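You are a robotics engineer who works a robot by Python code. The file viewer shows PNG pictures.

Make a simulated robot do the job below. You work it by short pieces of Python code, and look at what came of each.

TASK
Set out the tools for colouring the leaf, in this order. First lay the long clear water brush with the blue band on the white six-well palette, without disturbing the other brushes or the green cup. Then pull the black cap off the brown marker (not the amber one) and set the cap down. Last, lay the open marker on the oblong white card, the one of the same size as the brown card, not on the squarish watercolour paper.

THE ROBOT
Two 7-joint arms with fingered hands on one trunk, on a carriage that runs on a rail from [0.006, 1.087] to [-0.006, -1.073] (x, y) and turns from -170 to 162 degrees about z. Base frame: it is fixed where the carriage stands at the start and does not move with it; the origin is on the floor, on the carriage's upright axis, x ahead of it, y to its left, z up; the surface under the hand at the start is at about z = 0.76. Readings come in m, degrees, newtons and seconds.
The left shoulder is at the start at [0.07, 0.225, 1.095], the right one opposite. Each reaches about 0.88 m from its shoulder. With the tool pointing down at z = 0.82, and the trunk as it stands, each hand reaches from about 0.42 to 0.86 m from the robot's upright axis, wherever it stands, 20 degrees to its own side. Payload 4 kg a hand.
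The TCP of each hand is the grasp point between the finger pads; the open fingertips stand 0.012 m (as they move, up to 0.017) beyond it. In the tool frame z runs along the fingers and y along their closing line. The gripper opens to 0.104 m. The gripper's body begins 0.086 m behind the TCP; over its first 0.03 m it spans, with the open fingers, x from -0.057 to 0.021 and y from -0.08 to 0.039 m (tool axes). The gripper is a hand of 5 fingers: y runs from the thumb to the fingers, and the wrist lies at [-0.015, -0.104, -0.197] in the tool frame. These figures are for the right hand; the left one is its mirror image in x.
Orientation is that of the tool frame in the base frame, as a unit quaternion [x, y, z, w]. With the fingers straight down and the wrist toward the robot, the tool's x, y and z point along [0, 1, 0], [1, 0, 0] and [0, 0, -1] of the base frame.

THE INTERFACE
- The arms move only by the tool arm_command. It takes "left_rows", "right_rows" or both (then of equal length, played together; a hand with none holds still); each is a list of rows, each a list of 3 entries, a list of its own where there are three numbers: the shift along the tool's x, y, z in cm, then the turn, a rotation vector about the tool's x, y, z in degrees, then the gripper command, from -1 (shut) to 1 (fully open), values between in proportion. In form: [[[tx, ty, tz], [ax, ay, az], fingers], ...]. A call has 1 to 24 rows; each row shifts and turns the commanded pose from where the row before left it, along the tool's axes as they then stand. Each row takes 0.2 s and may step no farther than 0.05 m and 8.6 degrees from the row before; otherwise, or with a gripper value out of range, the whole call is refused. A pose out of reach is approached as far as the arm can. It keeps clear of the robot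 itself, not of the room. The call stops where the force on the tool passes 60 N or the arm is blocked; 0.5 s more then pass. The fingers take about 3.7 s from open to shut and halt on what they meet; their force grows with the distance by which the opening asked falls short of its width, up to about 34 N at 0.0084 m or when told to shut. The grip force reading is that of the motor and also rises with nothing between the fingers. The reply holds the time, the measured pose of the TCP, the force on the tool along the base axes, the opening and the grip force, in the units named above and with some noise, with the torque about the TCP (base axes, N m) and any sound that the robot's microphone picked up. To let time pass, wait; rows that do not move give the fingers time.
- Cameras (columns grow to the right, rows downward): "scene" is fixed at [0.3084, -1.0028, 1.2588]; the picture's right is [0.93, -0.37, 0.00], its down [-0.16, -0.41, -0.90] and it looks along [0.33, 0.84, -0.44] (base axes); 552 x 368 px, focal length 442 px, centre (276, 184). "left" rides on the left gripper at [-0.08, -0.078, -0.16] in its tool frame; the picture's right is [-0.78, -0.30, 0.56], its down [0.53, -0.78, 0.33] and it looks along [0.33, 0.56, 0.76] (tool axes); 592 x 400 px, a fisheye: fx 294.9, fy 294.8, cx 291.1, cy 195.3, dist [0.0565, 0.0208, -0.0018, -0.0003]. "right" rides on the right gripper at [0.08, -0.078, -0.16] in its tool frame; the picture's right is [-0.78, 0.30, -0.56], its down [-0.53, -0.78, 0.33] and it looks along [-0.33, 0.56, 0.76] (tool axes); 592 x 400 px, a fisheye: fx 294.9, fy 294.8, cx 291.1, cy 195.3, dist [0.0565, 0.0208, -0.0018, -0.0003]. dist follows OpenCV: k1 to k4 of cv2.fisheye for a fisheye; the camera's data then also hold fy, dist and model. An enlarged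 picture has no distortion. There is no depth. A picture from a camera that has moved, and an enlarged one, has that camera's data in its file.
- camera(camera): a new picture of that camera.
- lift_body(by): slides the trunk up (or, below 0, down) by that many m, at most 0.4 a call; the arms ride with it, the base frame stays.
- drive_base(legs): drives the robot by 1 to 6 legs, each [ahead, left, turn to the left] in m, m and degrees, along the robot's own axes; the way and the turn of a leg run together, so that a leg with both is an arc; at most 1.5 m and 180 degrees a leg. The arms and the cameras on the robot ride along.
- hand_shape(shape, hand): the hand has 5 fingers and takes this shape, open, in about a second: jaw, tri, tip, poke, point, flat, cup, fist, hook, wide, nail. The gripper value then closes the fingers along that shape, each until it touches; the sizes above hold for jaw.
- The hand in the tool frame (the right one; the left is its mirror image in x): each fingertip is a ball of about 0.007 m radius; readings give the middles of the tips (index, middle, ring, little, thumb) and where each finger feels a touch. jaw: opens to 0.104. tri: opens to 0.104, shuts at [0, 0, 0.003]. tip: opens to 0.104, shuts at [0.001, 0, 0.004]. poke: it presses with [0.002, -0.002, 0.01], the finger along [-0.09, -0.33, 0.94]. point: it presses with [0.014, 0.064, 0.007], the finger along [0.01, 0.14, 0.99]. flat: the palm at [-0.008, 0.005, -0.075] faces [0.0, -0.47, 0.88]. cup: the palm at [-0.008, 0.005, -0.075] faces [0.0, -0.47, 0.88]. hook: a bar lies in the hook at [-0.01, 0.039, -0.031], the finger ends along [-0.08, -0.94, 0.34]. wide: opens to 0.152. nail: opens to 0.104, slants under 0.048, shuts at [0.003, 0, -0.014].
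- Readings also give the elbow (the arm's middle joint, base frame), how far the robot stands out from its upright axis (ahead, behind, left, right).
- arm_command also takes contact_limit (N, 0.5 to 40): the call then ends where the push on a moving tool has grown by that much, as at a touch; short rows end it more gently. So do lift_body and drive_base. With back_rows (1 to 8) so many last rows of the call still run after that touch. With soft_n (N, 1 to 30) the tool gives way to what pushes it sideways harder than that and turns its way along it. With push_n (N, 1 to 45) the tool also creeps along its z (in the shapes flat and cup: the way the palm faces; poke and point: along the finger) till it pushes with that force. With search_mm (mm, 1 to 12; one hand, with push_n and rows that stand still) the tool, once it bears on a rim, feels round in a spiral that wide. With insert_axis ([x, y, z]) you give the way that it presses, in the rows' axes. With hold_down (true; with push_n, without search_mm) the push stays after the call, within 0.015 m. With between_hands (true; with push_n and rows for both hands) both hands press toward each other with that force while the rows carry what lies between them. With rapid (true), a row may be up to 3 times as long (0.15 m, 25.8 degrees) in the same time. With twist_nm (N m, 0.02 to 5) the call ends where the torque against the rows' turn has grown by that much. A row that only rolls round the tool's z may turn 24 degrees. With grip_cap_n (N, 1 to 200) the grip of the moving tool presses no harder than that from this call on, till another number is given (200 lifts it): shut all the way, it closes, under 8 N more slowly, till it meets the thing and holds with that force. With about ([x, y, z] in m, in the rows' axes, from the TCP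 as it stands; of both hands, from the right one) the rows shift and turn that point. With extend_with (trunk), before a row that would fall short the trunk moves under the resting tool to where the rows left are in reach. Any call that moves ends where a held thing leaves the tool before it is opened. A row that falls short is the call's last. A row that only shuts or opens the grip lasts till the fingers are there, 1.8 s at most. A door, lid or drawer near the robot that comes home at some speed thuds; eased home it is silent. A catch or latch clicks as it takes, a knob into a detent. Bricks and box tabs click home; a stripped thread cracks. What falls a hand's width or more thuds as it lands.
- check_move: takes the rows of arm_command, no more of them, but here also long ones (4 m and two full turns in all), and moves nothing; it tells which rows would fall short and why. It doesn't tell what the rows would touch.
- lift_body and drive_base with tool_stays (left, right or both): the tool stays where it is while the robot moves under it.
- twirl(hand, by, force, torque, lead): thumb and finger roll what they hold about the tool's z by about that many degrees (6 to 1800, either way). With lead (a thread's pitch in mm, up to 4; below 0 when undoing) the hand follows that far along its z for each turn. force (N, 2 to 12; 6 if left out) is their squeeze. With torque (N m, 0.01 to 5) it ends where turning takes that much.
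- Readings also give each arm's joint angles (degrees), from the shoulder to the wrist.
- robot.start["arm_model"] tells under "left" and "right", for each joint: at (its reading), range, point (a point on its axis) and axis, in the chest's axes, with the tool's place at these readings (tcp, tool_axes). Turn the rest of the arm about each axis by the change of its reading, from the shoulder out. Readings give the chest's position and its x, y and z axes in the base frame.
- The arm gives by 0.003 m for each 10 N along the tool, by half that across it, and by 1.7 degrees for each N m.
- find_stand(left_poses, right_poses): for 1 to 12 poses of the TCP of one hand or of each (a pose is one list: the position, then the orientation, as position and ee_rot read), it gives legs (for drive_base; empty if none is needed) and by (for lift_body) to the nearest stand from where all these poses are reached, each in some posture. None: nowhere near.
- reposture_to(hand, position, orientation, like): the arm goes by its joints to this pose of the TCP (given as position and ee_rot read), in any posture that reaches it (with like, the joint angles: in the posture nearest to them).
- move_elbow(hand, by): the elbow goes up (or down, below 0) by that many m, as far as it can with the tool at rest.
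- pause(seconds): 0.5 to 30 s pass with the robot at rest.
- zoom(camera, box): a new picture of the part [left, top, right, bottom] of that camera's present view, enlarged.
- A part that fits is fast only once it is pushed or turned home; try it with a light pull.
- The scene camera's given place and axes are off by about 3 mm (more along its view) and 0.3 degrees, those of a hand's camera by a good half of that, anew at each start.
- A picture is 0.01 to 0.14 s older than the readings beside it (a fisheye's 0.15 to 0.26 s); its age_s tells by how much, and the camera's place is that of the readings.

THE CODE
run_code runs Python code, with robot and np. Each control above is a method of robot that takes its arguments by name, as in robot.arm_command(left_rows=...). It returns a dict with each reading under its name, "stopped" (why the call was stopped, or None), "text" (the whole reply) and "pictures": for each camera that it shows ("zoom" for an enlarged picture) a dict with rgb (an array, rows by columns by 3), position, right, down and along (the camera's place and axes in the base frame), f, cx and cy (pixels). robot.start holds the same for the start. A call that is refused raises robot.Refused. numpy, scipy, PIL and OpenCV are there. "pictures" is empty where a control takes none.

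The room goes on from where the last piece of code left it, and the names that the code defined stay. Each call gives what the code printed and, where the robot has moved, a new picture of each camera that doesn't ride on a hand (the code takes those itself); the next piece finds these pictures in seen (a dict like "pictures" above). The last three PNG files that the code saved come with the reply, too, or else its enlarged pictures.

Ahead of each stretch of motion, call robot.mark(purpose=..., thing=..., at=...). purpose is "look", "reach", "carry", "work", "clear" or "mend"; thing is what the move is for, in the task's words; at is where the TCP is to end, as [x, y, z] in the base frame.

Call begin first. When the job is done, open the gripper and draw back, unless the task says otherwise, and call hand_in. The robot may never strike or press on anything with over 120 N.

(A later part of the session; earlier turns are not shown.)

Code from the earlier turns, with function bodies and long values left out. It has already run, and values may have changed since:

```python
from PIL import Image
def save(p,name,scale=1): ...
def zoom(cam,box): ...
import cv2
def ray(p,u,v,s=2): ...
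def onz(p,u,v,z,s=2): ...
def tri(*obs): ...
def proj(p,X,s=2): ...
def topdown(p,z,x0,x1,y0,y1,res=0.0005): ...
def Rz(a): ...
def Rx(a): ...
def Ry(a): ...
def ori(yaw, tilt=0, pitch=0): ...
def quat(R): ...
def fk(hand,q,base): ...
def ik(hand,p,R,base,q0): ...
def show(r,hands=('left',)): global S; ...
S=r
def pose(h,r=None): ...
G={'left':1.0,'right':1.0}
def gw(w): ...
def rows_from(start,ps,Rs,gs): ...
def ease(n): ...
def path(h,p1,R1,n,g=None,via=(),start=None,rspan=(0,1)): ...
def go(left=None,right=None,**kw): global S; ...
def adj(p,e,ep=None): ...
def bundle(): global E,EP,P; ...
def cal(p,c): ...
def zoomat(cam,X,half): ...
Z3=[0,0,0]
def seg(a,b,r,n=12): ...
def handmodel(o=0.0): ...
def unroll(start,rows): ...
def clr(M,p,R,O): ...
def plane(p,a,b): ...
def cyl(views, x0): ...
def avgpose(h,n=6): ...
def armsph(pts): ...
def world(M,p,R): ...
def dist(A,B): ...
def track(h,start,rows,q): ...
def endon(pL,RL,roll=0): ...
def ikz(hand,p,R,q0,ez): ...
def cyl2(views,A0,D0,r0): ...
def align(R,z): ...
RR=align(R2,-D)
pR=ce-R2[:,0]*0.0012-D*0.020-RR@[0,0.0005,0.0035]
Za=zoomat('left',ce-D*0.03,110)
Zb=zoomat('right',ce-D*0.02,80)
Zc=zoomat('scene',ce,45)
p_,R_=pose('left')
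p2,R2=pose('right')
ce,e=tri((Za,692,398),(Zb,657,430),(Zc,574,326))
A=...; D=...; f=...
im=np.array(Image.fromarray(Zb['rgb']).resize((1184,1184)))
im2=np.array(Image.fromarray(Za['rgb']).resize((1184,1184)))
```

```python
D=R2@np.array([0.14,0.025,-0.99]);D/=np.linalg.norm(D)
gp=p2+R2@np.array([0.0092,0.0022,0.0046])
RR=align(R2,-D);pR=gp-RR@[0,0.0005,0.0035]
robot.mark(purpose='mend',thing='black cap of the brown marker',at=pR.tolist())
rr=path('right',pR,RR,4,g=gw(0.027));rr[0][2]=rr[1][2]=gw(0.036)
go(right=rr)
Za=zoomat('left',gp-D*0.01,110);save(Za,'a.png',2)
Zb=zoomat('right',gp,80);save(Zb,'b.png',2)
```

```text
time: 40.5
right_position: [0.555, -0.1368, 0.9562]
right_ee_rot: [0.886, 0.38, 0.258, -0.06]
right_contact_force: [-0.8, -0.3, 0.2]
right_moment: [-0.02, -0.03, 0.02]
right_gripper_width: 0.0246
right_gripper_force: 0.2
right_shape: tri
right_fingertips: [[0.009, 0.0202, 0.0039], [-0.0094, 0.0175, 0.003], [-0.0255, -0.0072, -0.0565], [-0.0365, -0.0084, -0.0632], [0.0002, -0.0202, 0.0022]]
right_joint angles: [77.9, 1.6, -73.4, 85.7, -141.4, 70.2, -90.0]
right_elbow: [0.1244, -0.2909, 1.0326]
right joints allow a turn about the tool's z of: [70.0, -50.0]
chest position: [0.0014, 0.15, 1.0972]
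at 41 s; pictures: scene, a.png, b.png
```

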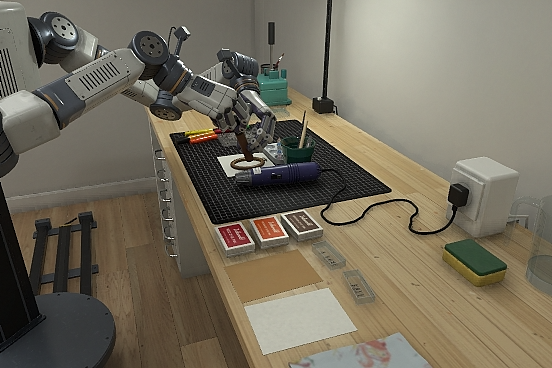

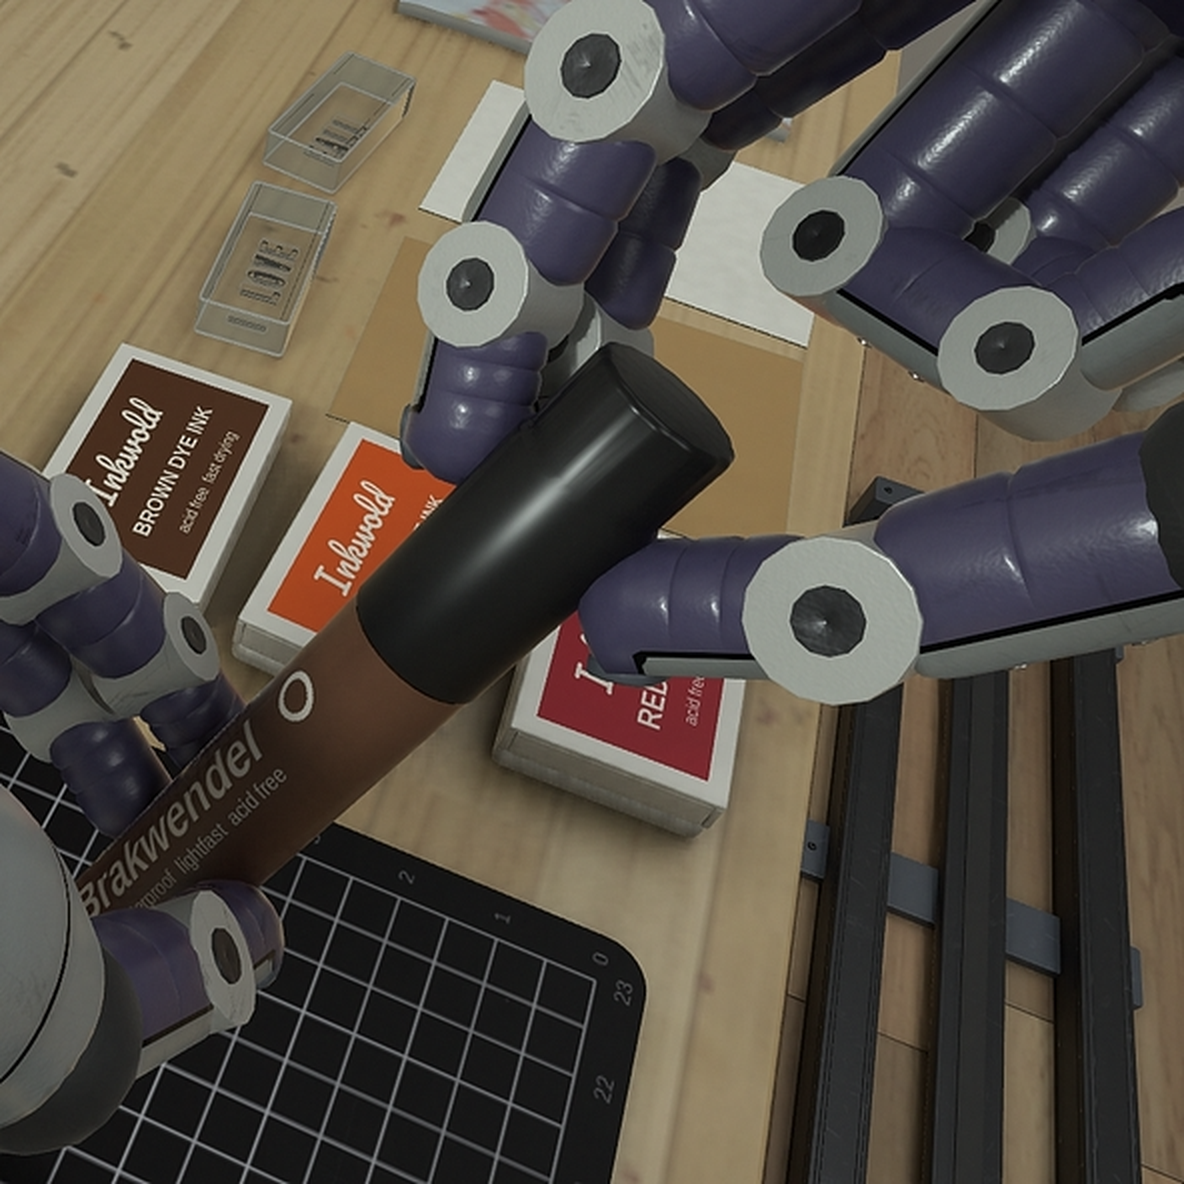

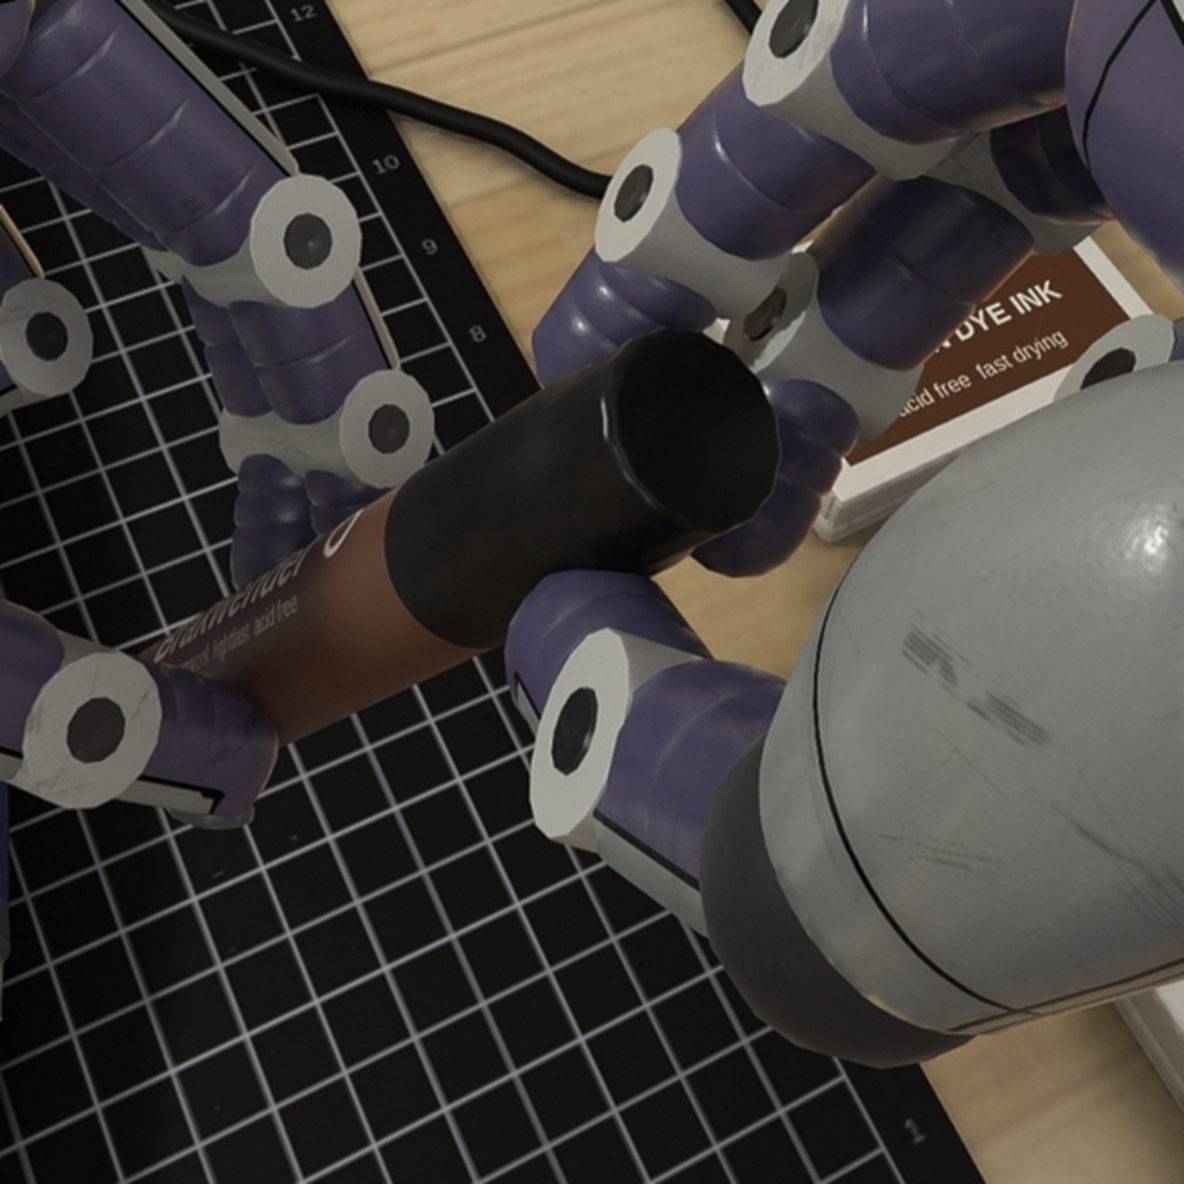

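```python
r=robot.pause(seconds=0.5);S=r
print('\n'.join(l for l in r['text'].split('\n') if l.startswith(('left_','right_')) and 'joint' not in l and 'elbow' not in l))
Za=zoomat('left',gp-D*0.01,110);save(Za,'a.png',2)
Zb=zoomat('right',gp,80);save(Zb,'b.png',2)
```

```text
left_position: [0.5903, -0.1111, 0.8942]
left_ee_rot: [0.878, 0.318, -0.336, 0.124]
left_contact_force: [-0.1, -1.1, -0.1]
left_mean force: [-0.35, 0.0, -0.45]
left_moment: [0.03, 0.01, -0.03]
left_gripper_width: 0.0129
left_gripper_force: 21.9
left_shape: tri
left_fingertips: [[-0.0078, 0.0124, 0.0034], [0.0094, 0.0132, 0.0042], [0.0253, -0.0033, -0.0651], [0.0375, -0.0053, -0.0704], [0.002, -0.0154, 0.0021]]
left_touch: [[-0.0076, 0.0075, 0.0023], [0.0098, 0.009, 0.0053], -, -, [0.0018, -0.0115, 0.0026]]
right_position: [0.5552, -0.1369, 0.9564]
right_ee_rot: [0.886, 0.38, 0.258, -0.06]
right_contact_force: [0.1, -0.9, -0.4]
right_mean force: [-0.18, 0.08, -0.09]
right_moment: [-0.01, 0.0, 0.0]
right_gripper_width: 0.0296
right_gripper_force: 0.0
right_shape: tri
right_fingertips: [[0.0082, 0.0212, 0.0041], [-0.009, 0.0212, 0.0034], [-0.0249, -0.0074, -0.055], [-0.0358, -0.0083, -0.062], [0.0, -0.0223, 0.0028]]
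at 41 s; pictures: scene, a.png, b.png
```

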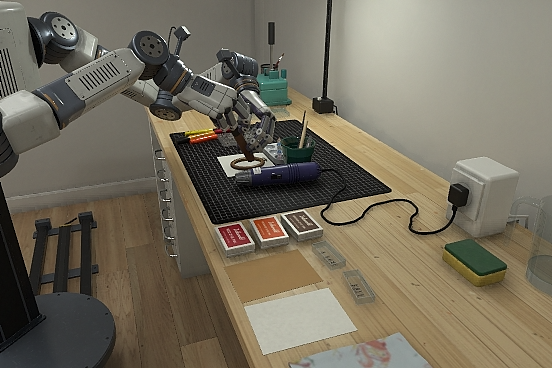

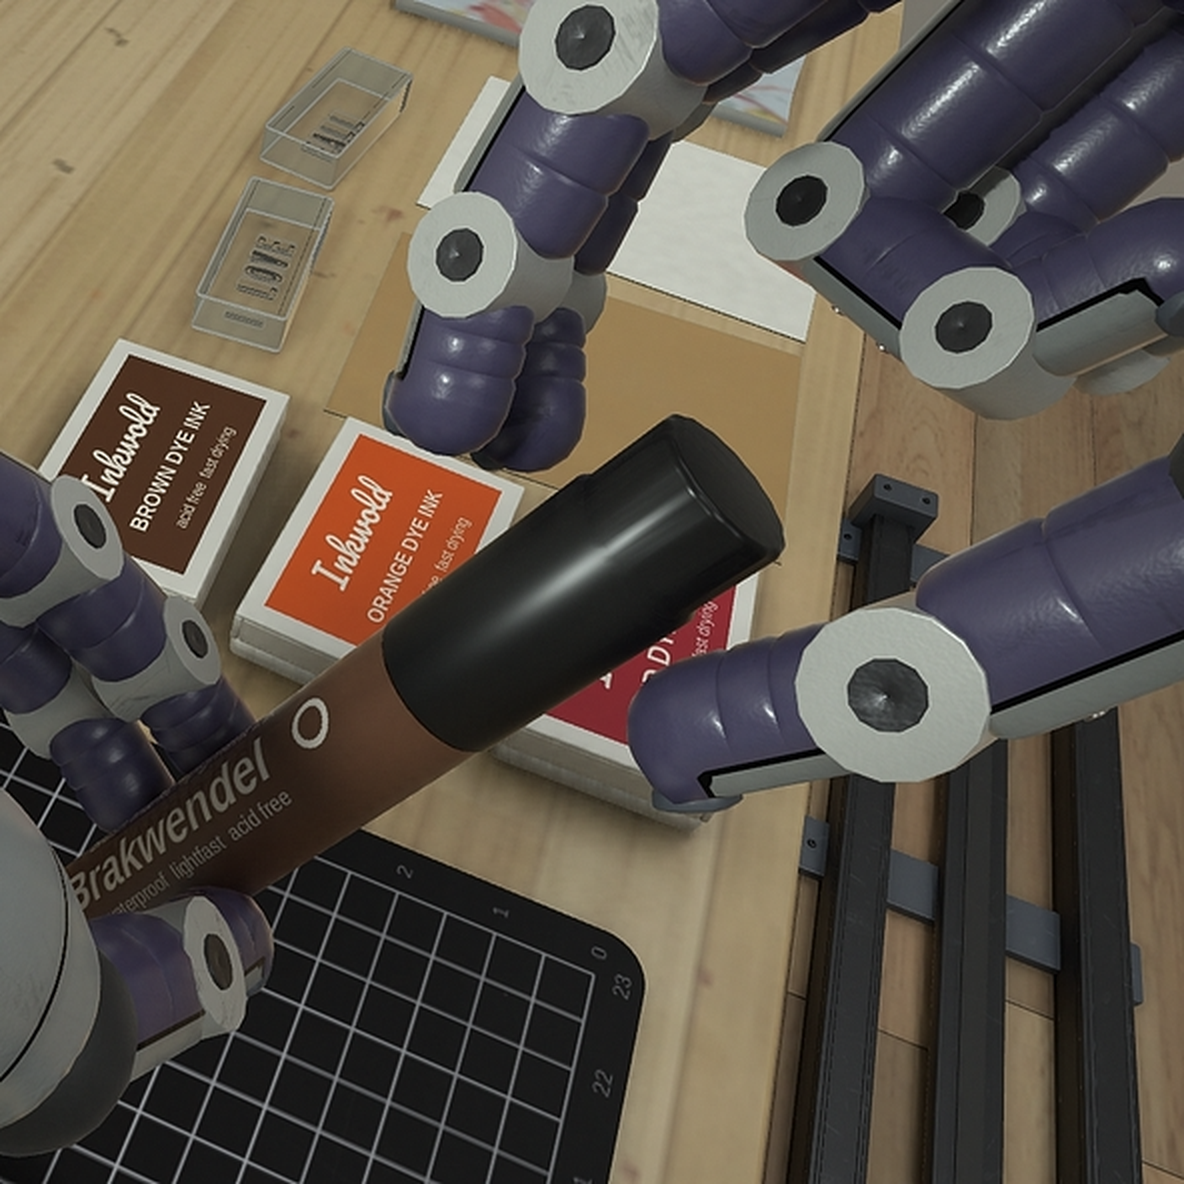

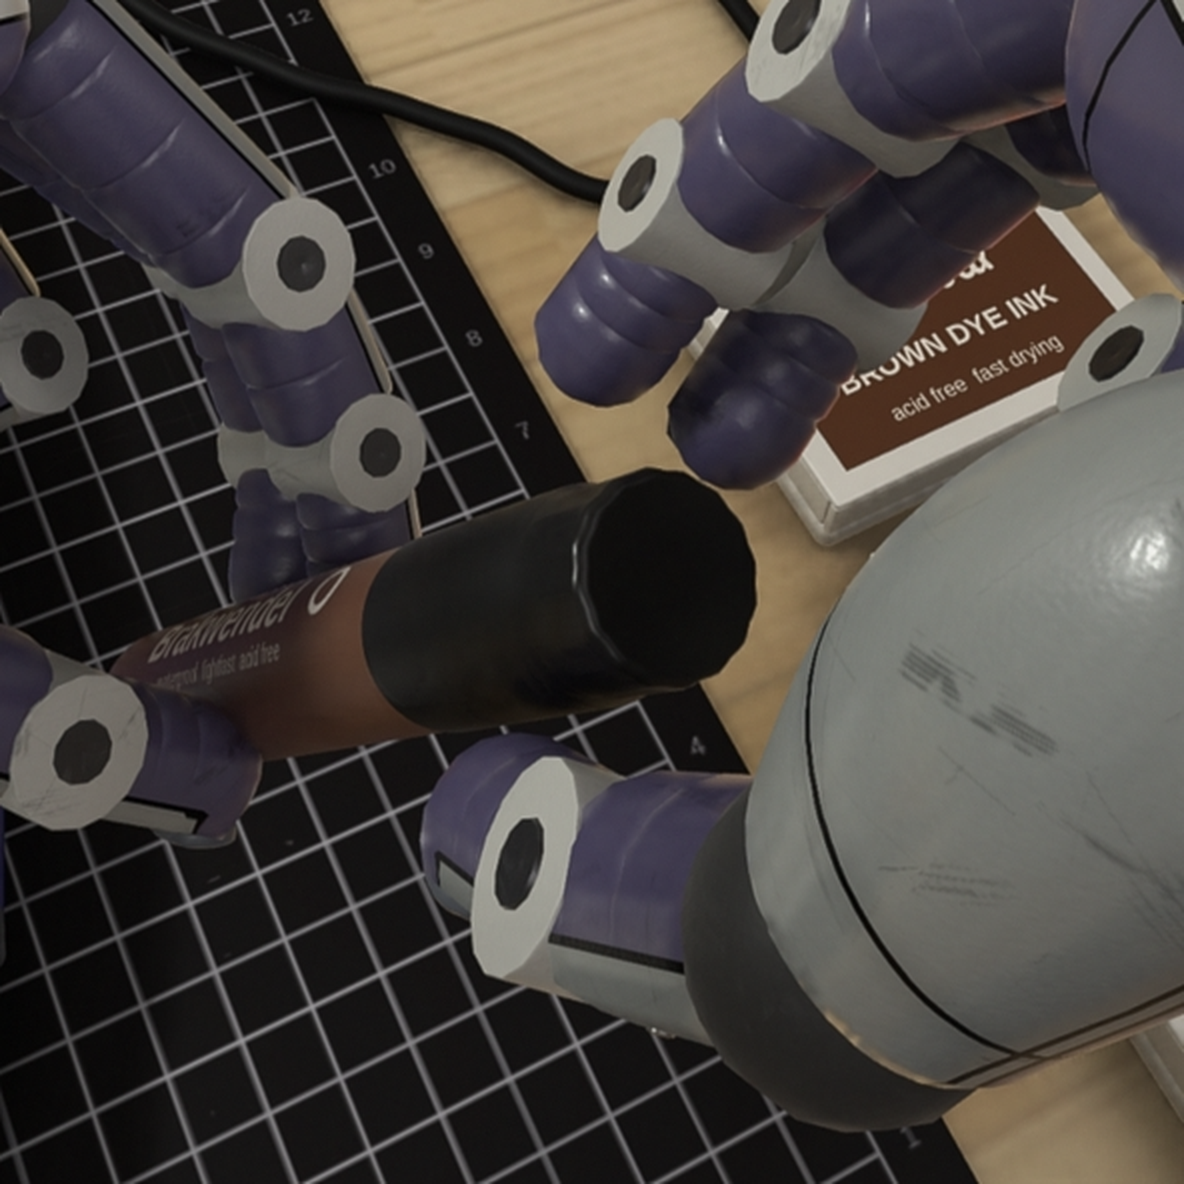

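```python
ims=[]
for i in range(4):
    Za=zoomat('left',gp-D*0.01,110);Zb=zoomat('right',gp,80)
    ims.append(np.vstack([cv2.resize(Za['rgb'],(400,400)),cv2.resize(Zb['rgb'],(400,400))]))
    if i<3:
        r=robot.pause(seconds=0.5);S=r;print(r['time'],r['left_fingertips'][:2],r['left_fingertips'][4],r['left_touch'],r['right_fingertips'][:2],r.get('right_touch'))
Image.fromarray(np.hstack(ims)).save('c.png');save(Za,'a.png',2);save(Zb,'b.png',2)
```

```text
41.5 [[-0.0078, 0.0124, 0.0034], [0.0086, 0.0129, 0.0044]] [0.002, -0.0154, 0.0021] [[-0.008, 0.0081, 0.0027], [0.0076, 0.0094, 0.0046], None, None, [0.0007, -0.0112, 0.0033]] [[0.0089, 0.02, 0.0037], [-0.009, 0.0212, 0.0034]] None
42.0 [[-0.0084, 0.0119, 0.0036], [0.0072, 0.0128, 0.0039]] [0.0016, -0.0154, 0.002] [[-0.0078, 0.0081, 0.0033], [0.0071, 0.0091, 0.0054], None, None, [0.0006, -0.0113, 0.003]] [[0.0089, 0.02, 0.0037], [-0.009, 0.0212, 0.0034]] None
42.5 [[-0.0084, 0.0119, 0.0036], [0.0069, 0.0133, 0.0035]] [-0.0004, -0.0157, 0.0035] [[-0.0079, 0.0084, 0.0034], [0.0072, 0.0099, 0.0037], None, None, [0.0, -0.01, 0.0032]] [[0.0089, 0.02, 0.0037], [-0.009, 0.0212, 0.0034]] None
at 43 s; pictures: scene, c.png, a.png, b.png
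```

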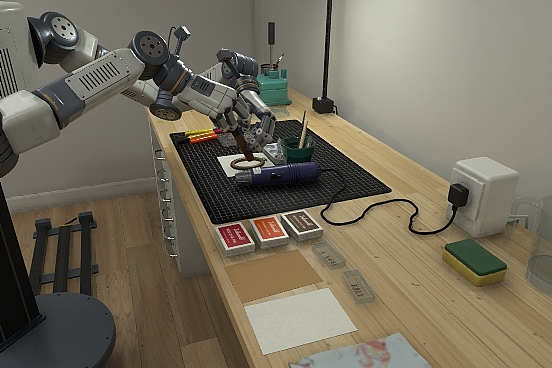

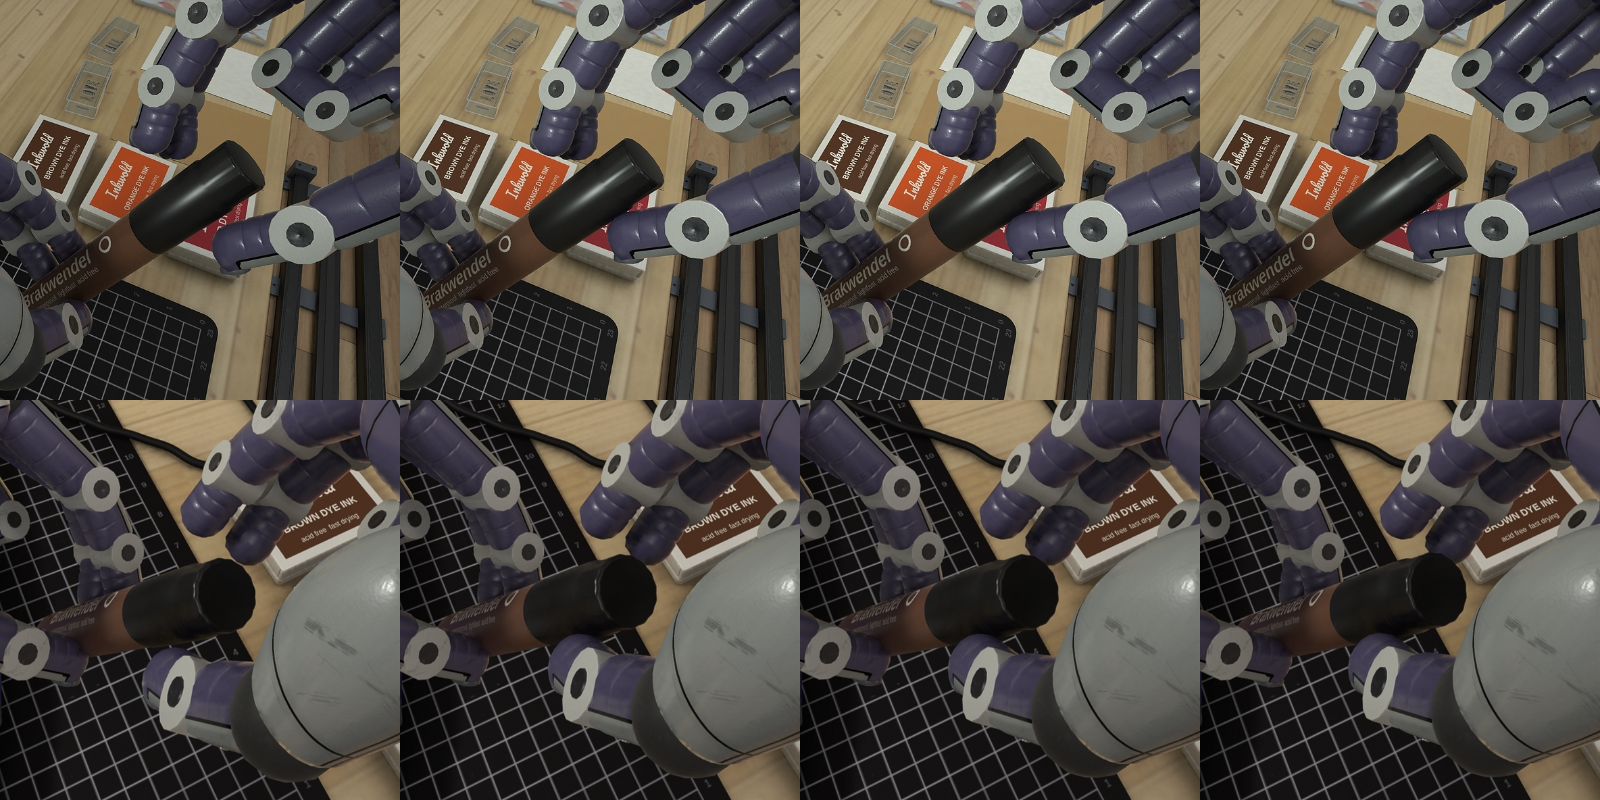

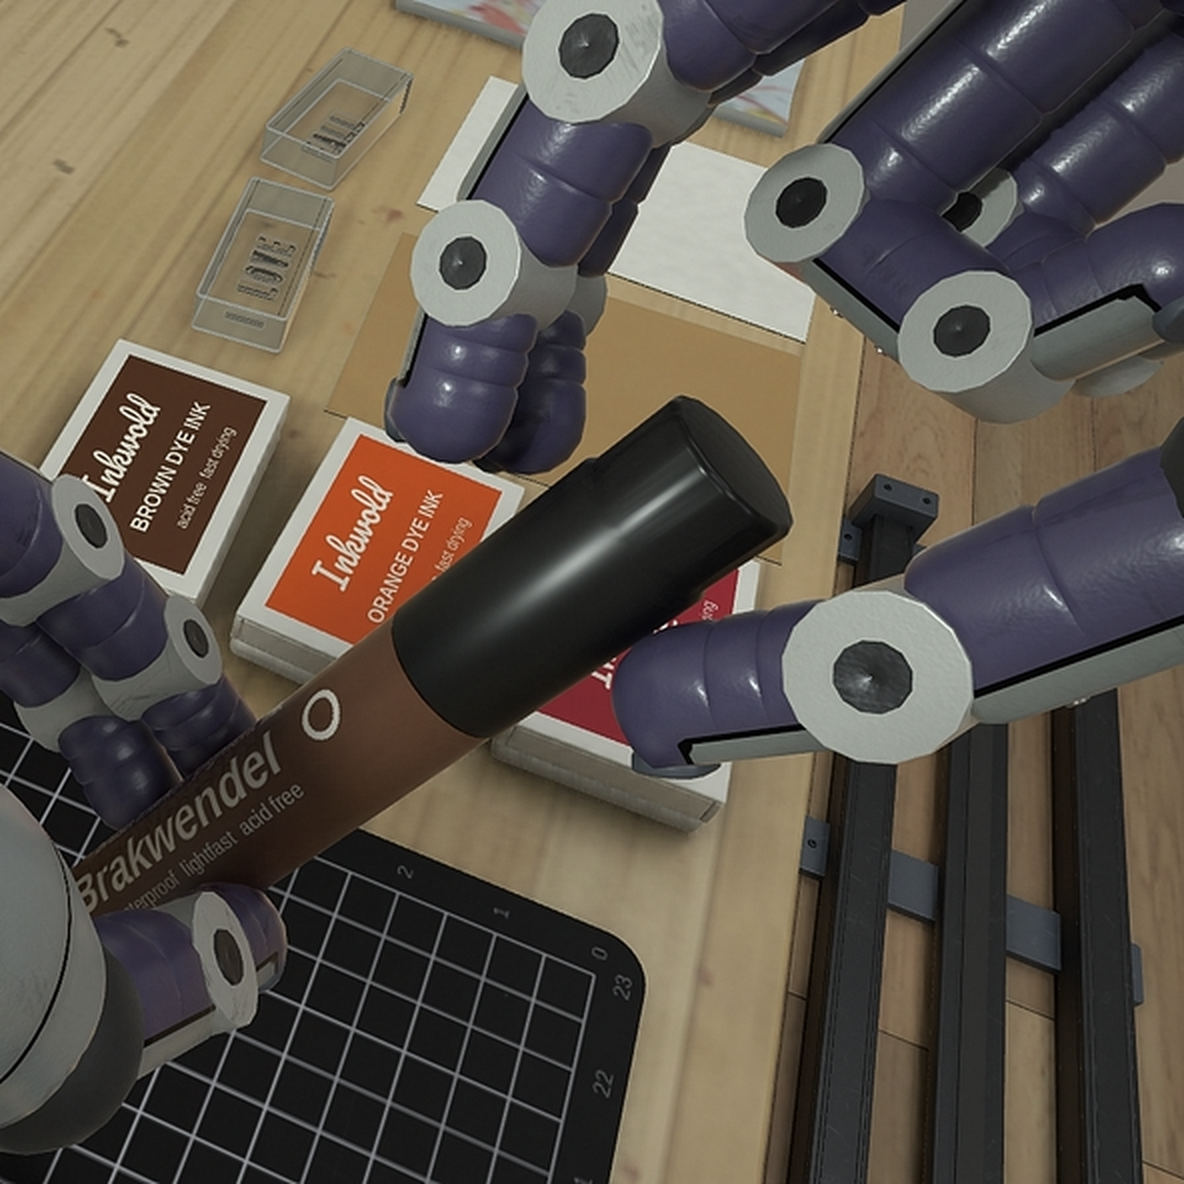

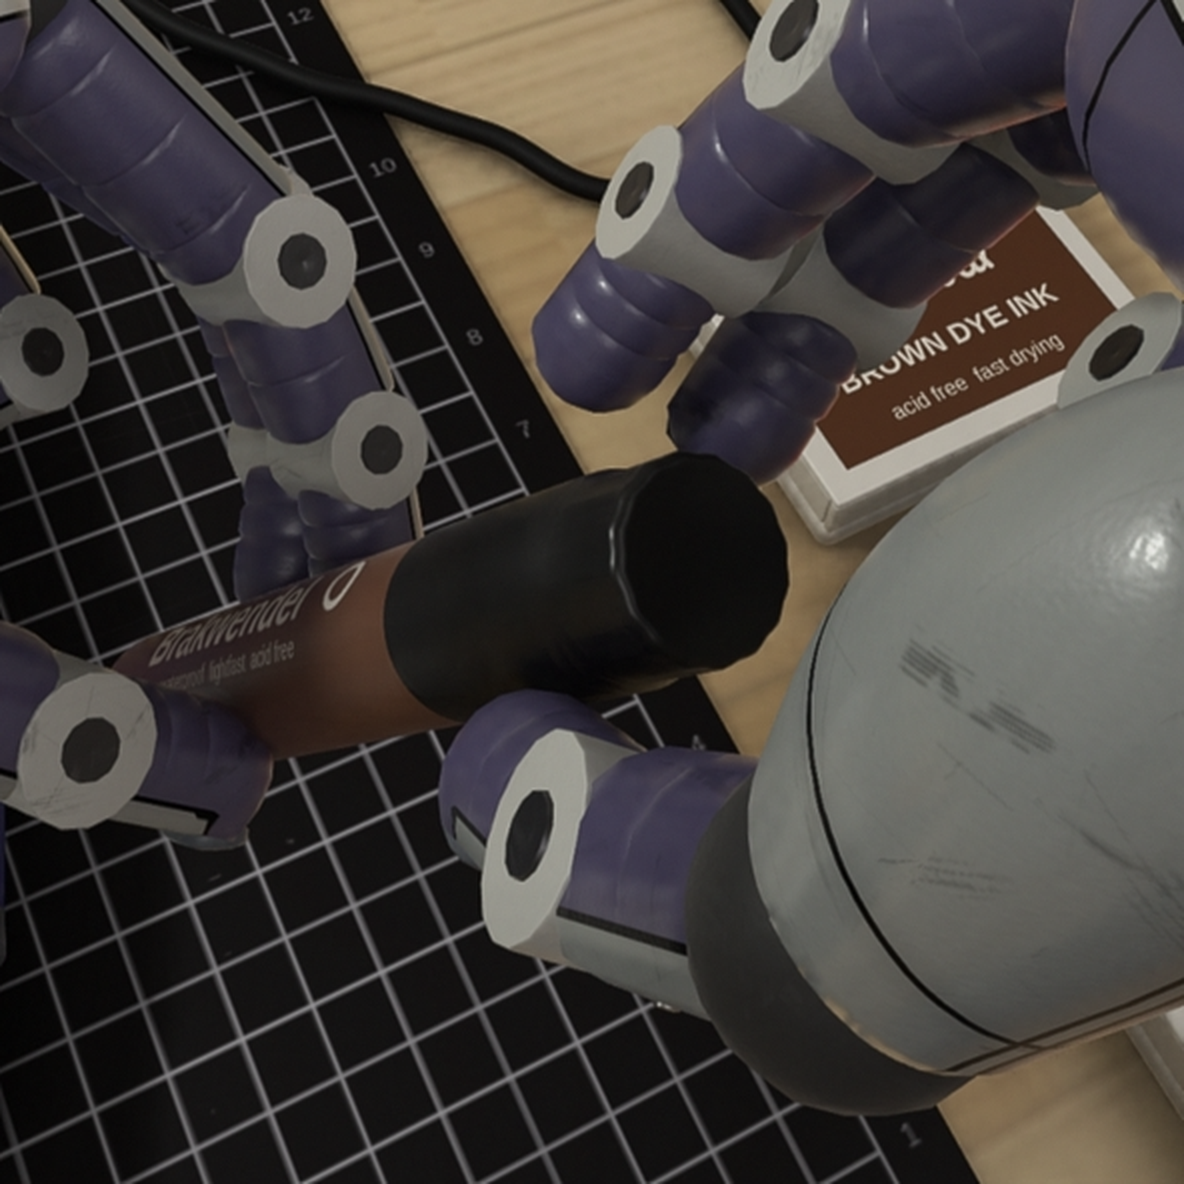

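```python
p_,R_=pose('left');p2,R2=pose('right')
ce,e=tri((Za,738,465),(Zb,701,561));print(R2.T@(ce-p2),e)
sm,e=tri((Za,441,679),(Zb,468,630));print(R2.T@(sm-p2),e)
D=(ce-sm)/np.linalg.norm(ce-sm);print(R2.T@D,'grip',R2.T@(ce-D*0.021-p2),'left',R_.T@D,R_.T@(ce-p_))
print(R2.T@(tri((Za,450,410),(Zb,598,347))[0]-p2),R2.T@(tri((Za,530,425),(Zb,733,428))[0]-p2))
Zb2=zoomat('right',gp,80);save(Zb2,'b.png',2)
```

```text
[ 0.0022 -0.0051 -0.0166] [0.6 0.6]
[ 0.001  -0.0029  0.0289] [0.8 0.8]
[ 0.0263 -0.0486 -0.9985] grip [ 0.0017 -0.0041  0.0043] left [-0.9461 -0.0775 -0.3144] [-0.0891 -0.008  -0.0232]
[0.0092 0.0204 0.0048] [-0.008   0.0205  0.0039]
at 43 s; pictures: b.png
```

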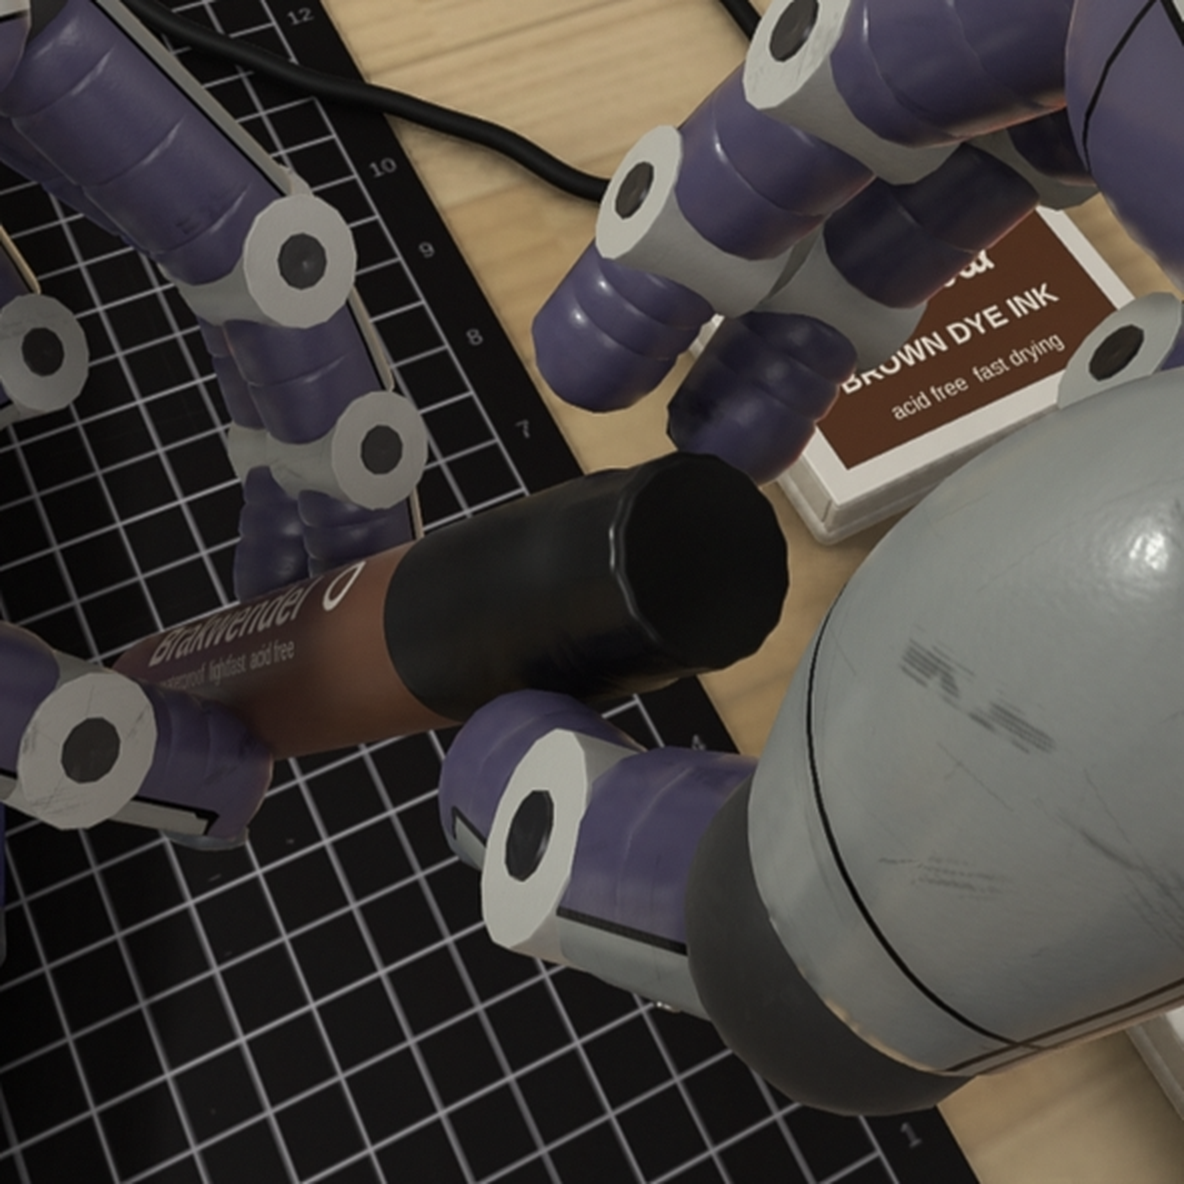

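```python
g0=G['right']
go(right=[[[0.09,-0.27,0],Z3,g0],[Z3,Z3,g0],[Z3,Z3,-1],[Z3,Z3,-1]],grip_cap_n=18)
print(S['left_touch'],S['left_gripper_force'],S['left_fingertips'])
Za=zoomat('left',gp-D*0.01,110);save(Za,'a.png',2)
Zb=zoomat('right',gp,80);save(Zb,'b.png',2)
```

```text
time: 44.8
right_position: [0.555, -0.1337, 0.9549]
right_ee_rot: [0.886, 0.38, 0.258, -0.06]
right_contact_force: [-0.1, 1.1, 0.4]
right_mean force: [-0.12, 0.16, 0.17]
right_moment: [-0.02, -0.02, 0.01]
right_gripper_width: 0.0126
right_gripper_force: 17.7
right_shape: tri
right_fingertips: [[0.0087, 0.0105, 0.0042], [-0.01, 0.0135, 0.0037], [-0.0246, -0.0071, -0.0629], [-0.0366, -0.0087, -0.0684], [0.0001, -0.0156, 0.0018]]
right_touch: [[0.006, 0.0084, 0.0041], [-0.0057, 0.0095, 0.0044], -, -, [-0.0008, -0.0099, 0.0016]]
right_joint angles: [77.9, 1.4, -73.5, 86.0, -141.6, 70.4, -89.5]
right_elbow: [0.126, -0.2894, 1.0299]
right joints allow a turn about the tool's z of: [70.0, -50.0]
chest position: [0.0015, 0.1501, 1.0972]
[[-0.0088, 0.008, 0.0033], [0.008, 0.0081, 0.0051], None, None, [-0.0011, -0.0109, 0.0027]] 21.6 [[-0.0104, 0.0124, 0.0042], [0.0081, 0.0132, 0.0025], [0.0253, -0.0033, -0.0651], [0.0375, -0.0053, -0.0704], [-0.0004, -0.0157, 0.0035]]
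at 45 s; pictures: scene, a.png, b.png
```

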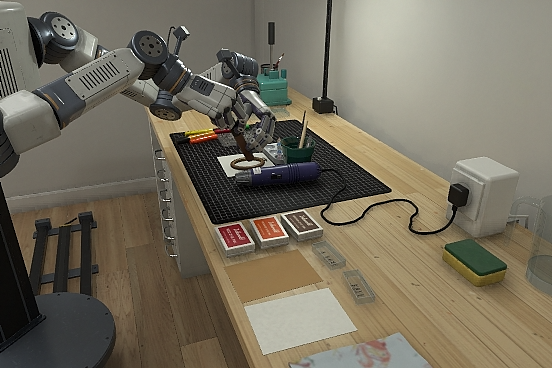

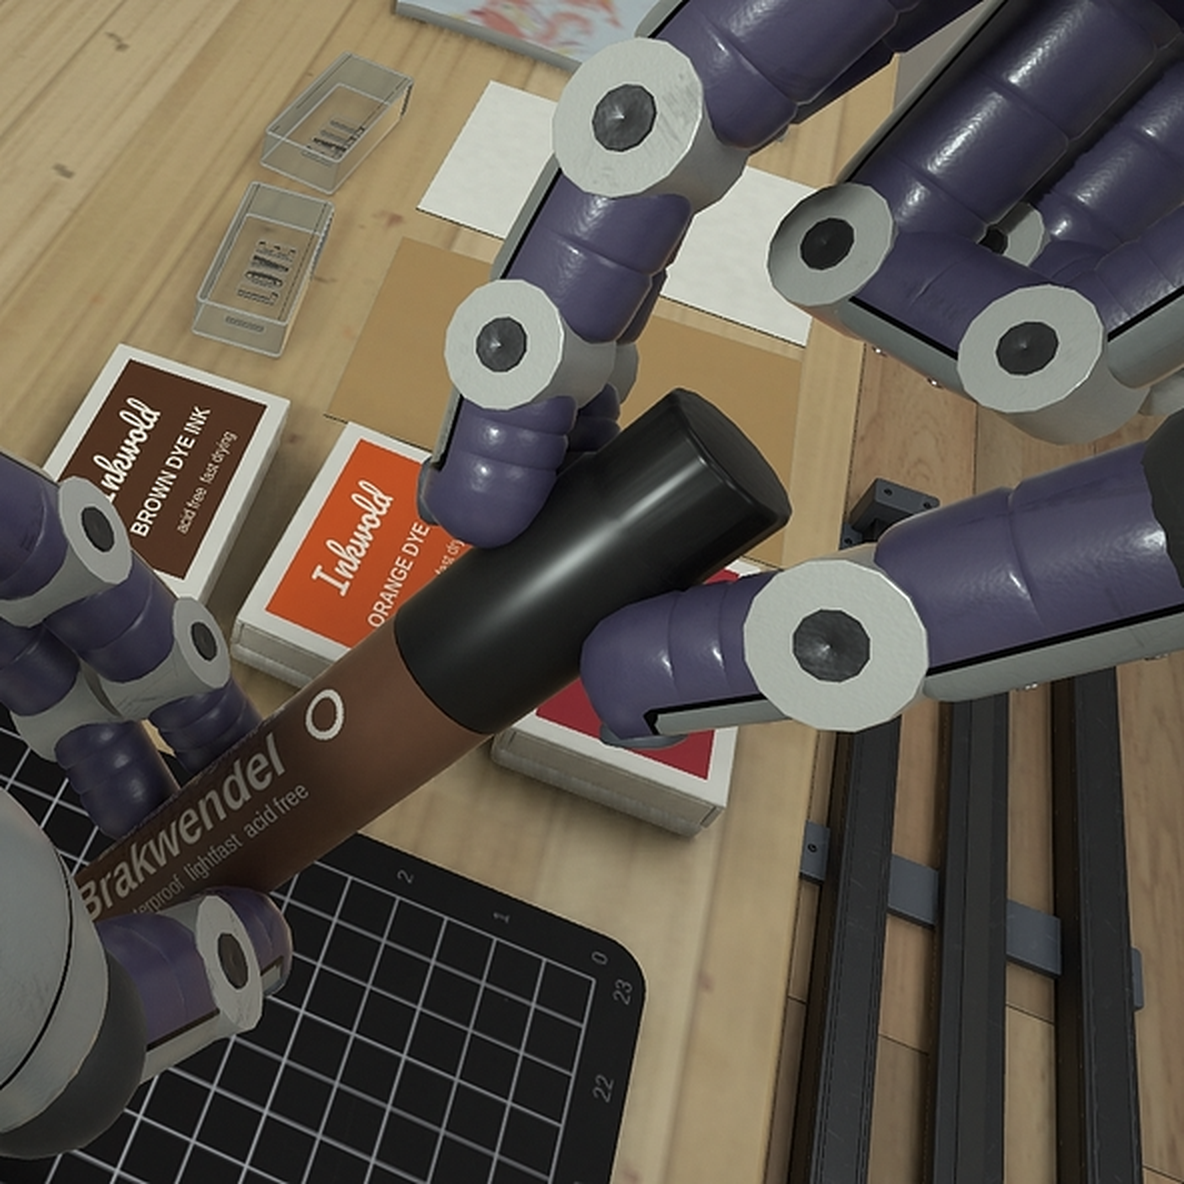

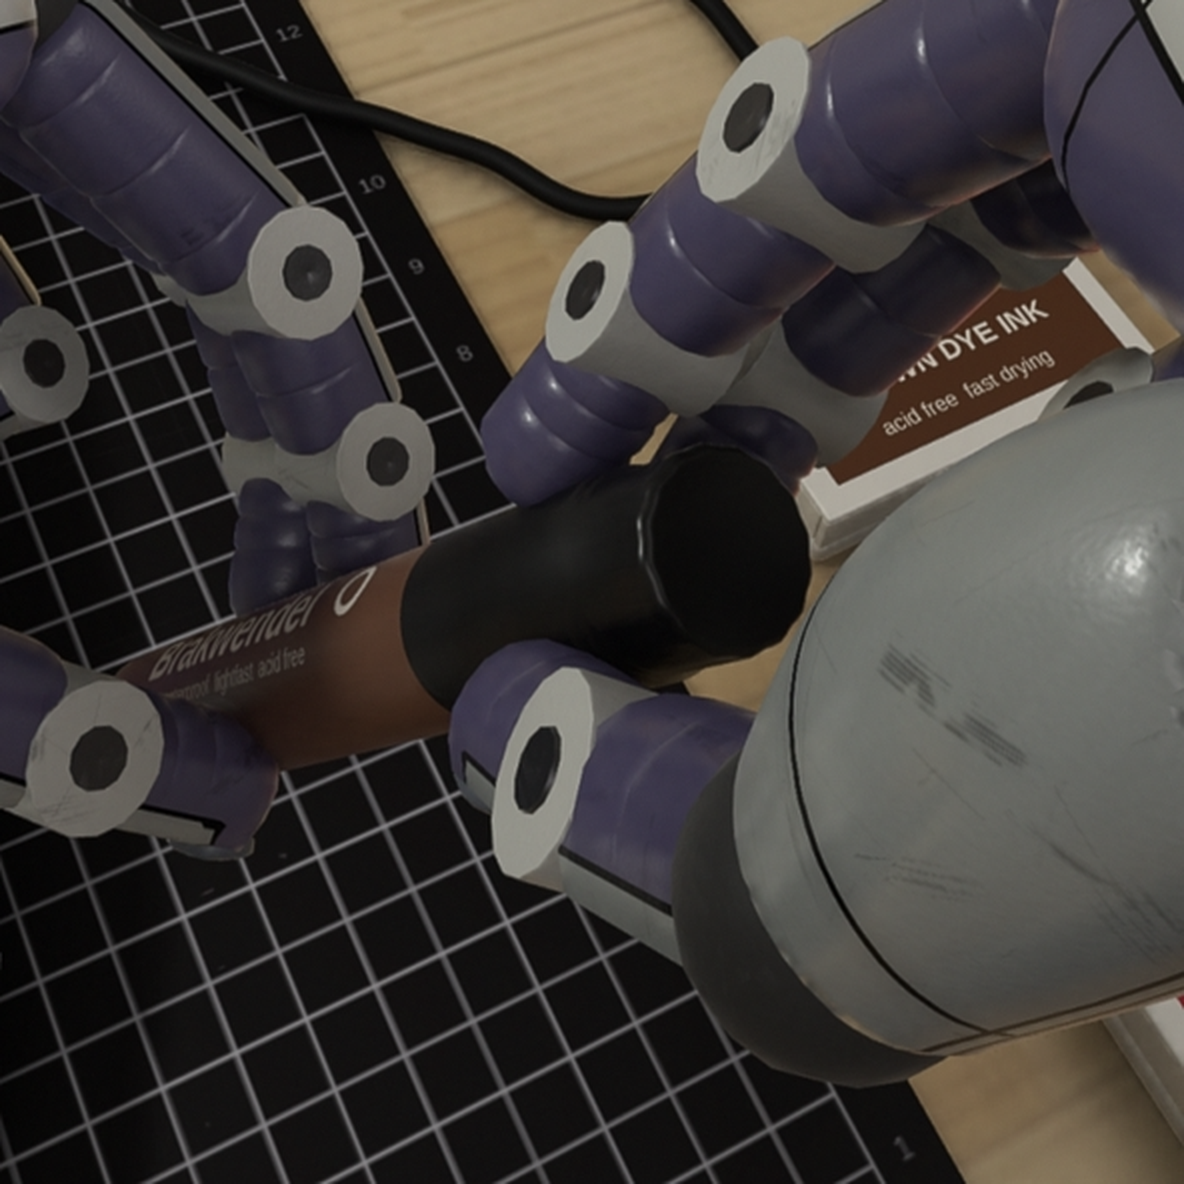

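```python
p2,R2=pose('right');Dt=R2.T@D;print(Dt)
robot.mark(purpose='work',thing='black cap of the brown marker',at=(p2+D*0.06).tolist())
go(right=[[(Dt*0.2).tolist(),Z3,-1]]*6,contact_limit=20)
print(S['left_touch'],S['left_gripper_force'],S['left_fingertips'],S['left_contact_force'],S['left_position'])
Za=zoomat('left',gp-D*0.01,110);save(Za,'a.png',2)
Zb=zoomat('right',gp,80);save(Zb,'b.png',2)
```

```text
[ 0.0263 -0.0486 -0.9985]
time: 46.5
right_position: [0.549, -0.1369, 0.9657]
right_ee_rot: [0.886, 0.38, 0.259, -0.06]
right_contact_force: [0.3, -0.7, 0.2]
right_moment: [-0.01, -0.01, -0.01]
right_gripper_width: 0.0123
right_gripper_force: 17.7
right_shape: tri
right_fingertips: [[0.0094, 0.012, 0.0042], [-0.008, 0.0125, 0.0045], [-0.0249, -0.005, -0.0656], [-0.0369, -0.0047, -0.0706], [-0.0001, -0.0133, 0.002]]
right_touch: [[0.0058, 0.0078, 0.0039], [-0.0063, 0.0092, 0.004], -, -, [0.0001, -0.0097, 0.0023]]
right_joint angles: [78.7, 2.4, -72.8, 87.5, -140.5, 71.4, -89.7]
right_elbow: [0.1208, -0.2954, 1.0343]
right joints allow a turn about the tool's z of: [70.0, -50.0]
chest position: [0.0014, 0.15, 1.0972]
heard: pop
[[-0.0097, 0.0075, 0.003], [0.0077, 0.0076, 0.0039], None, None, [-0.0008, -0.0112, 0.0036]] 22.2 [[-0.0104, 0.0124, 0.0042], [0.0081, 0.0132, 0.0025], [0.0253, -0.0033, -0.0651], [0.0375, -0.0053, -0.0704], [-0.0004, -0.0157, 0.0035]] [-0.5, -0.1, -0.1] [0.5904, -0.111, 0.8941]
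at 46 s; pictures: scene, a.png, b.png
```

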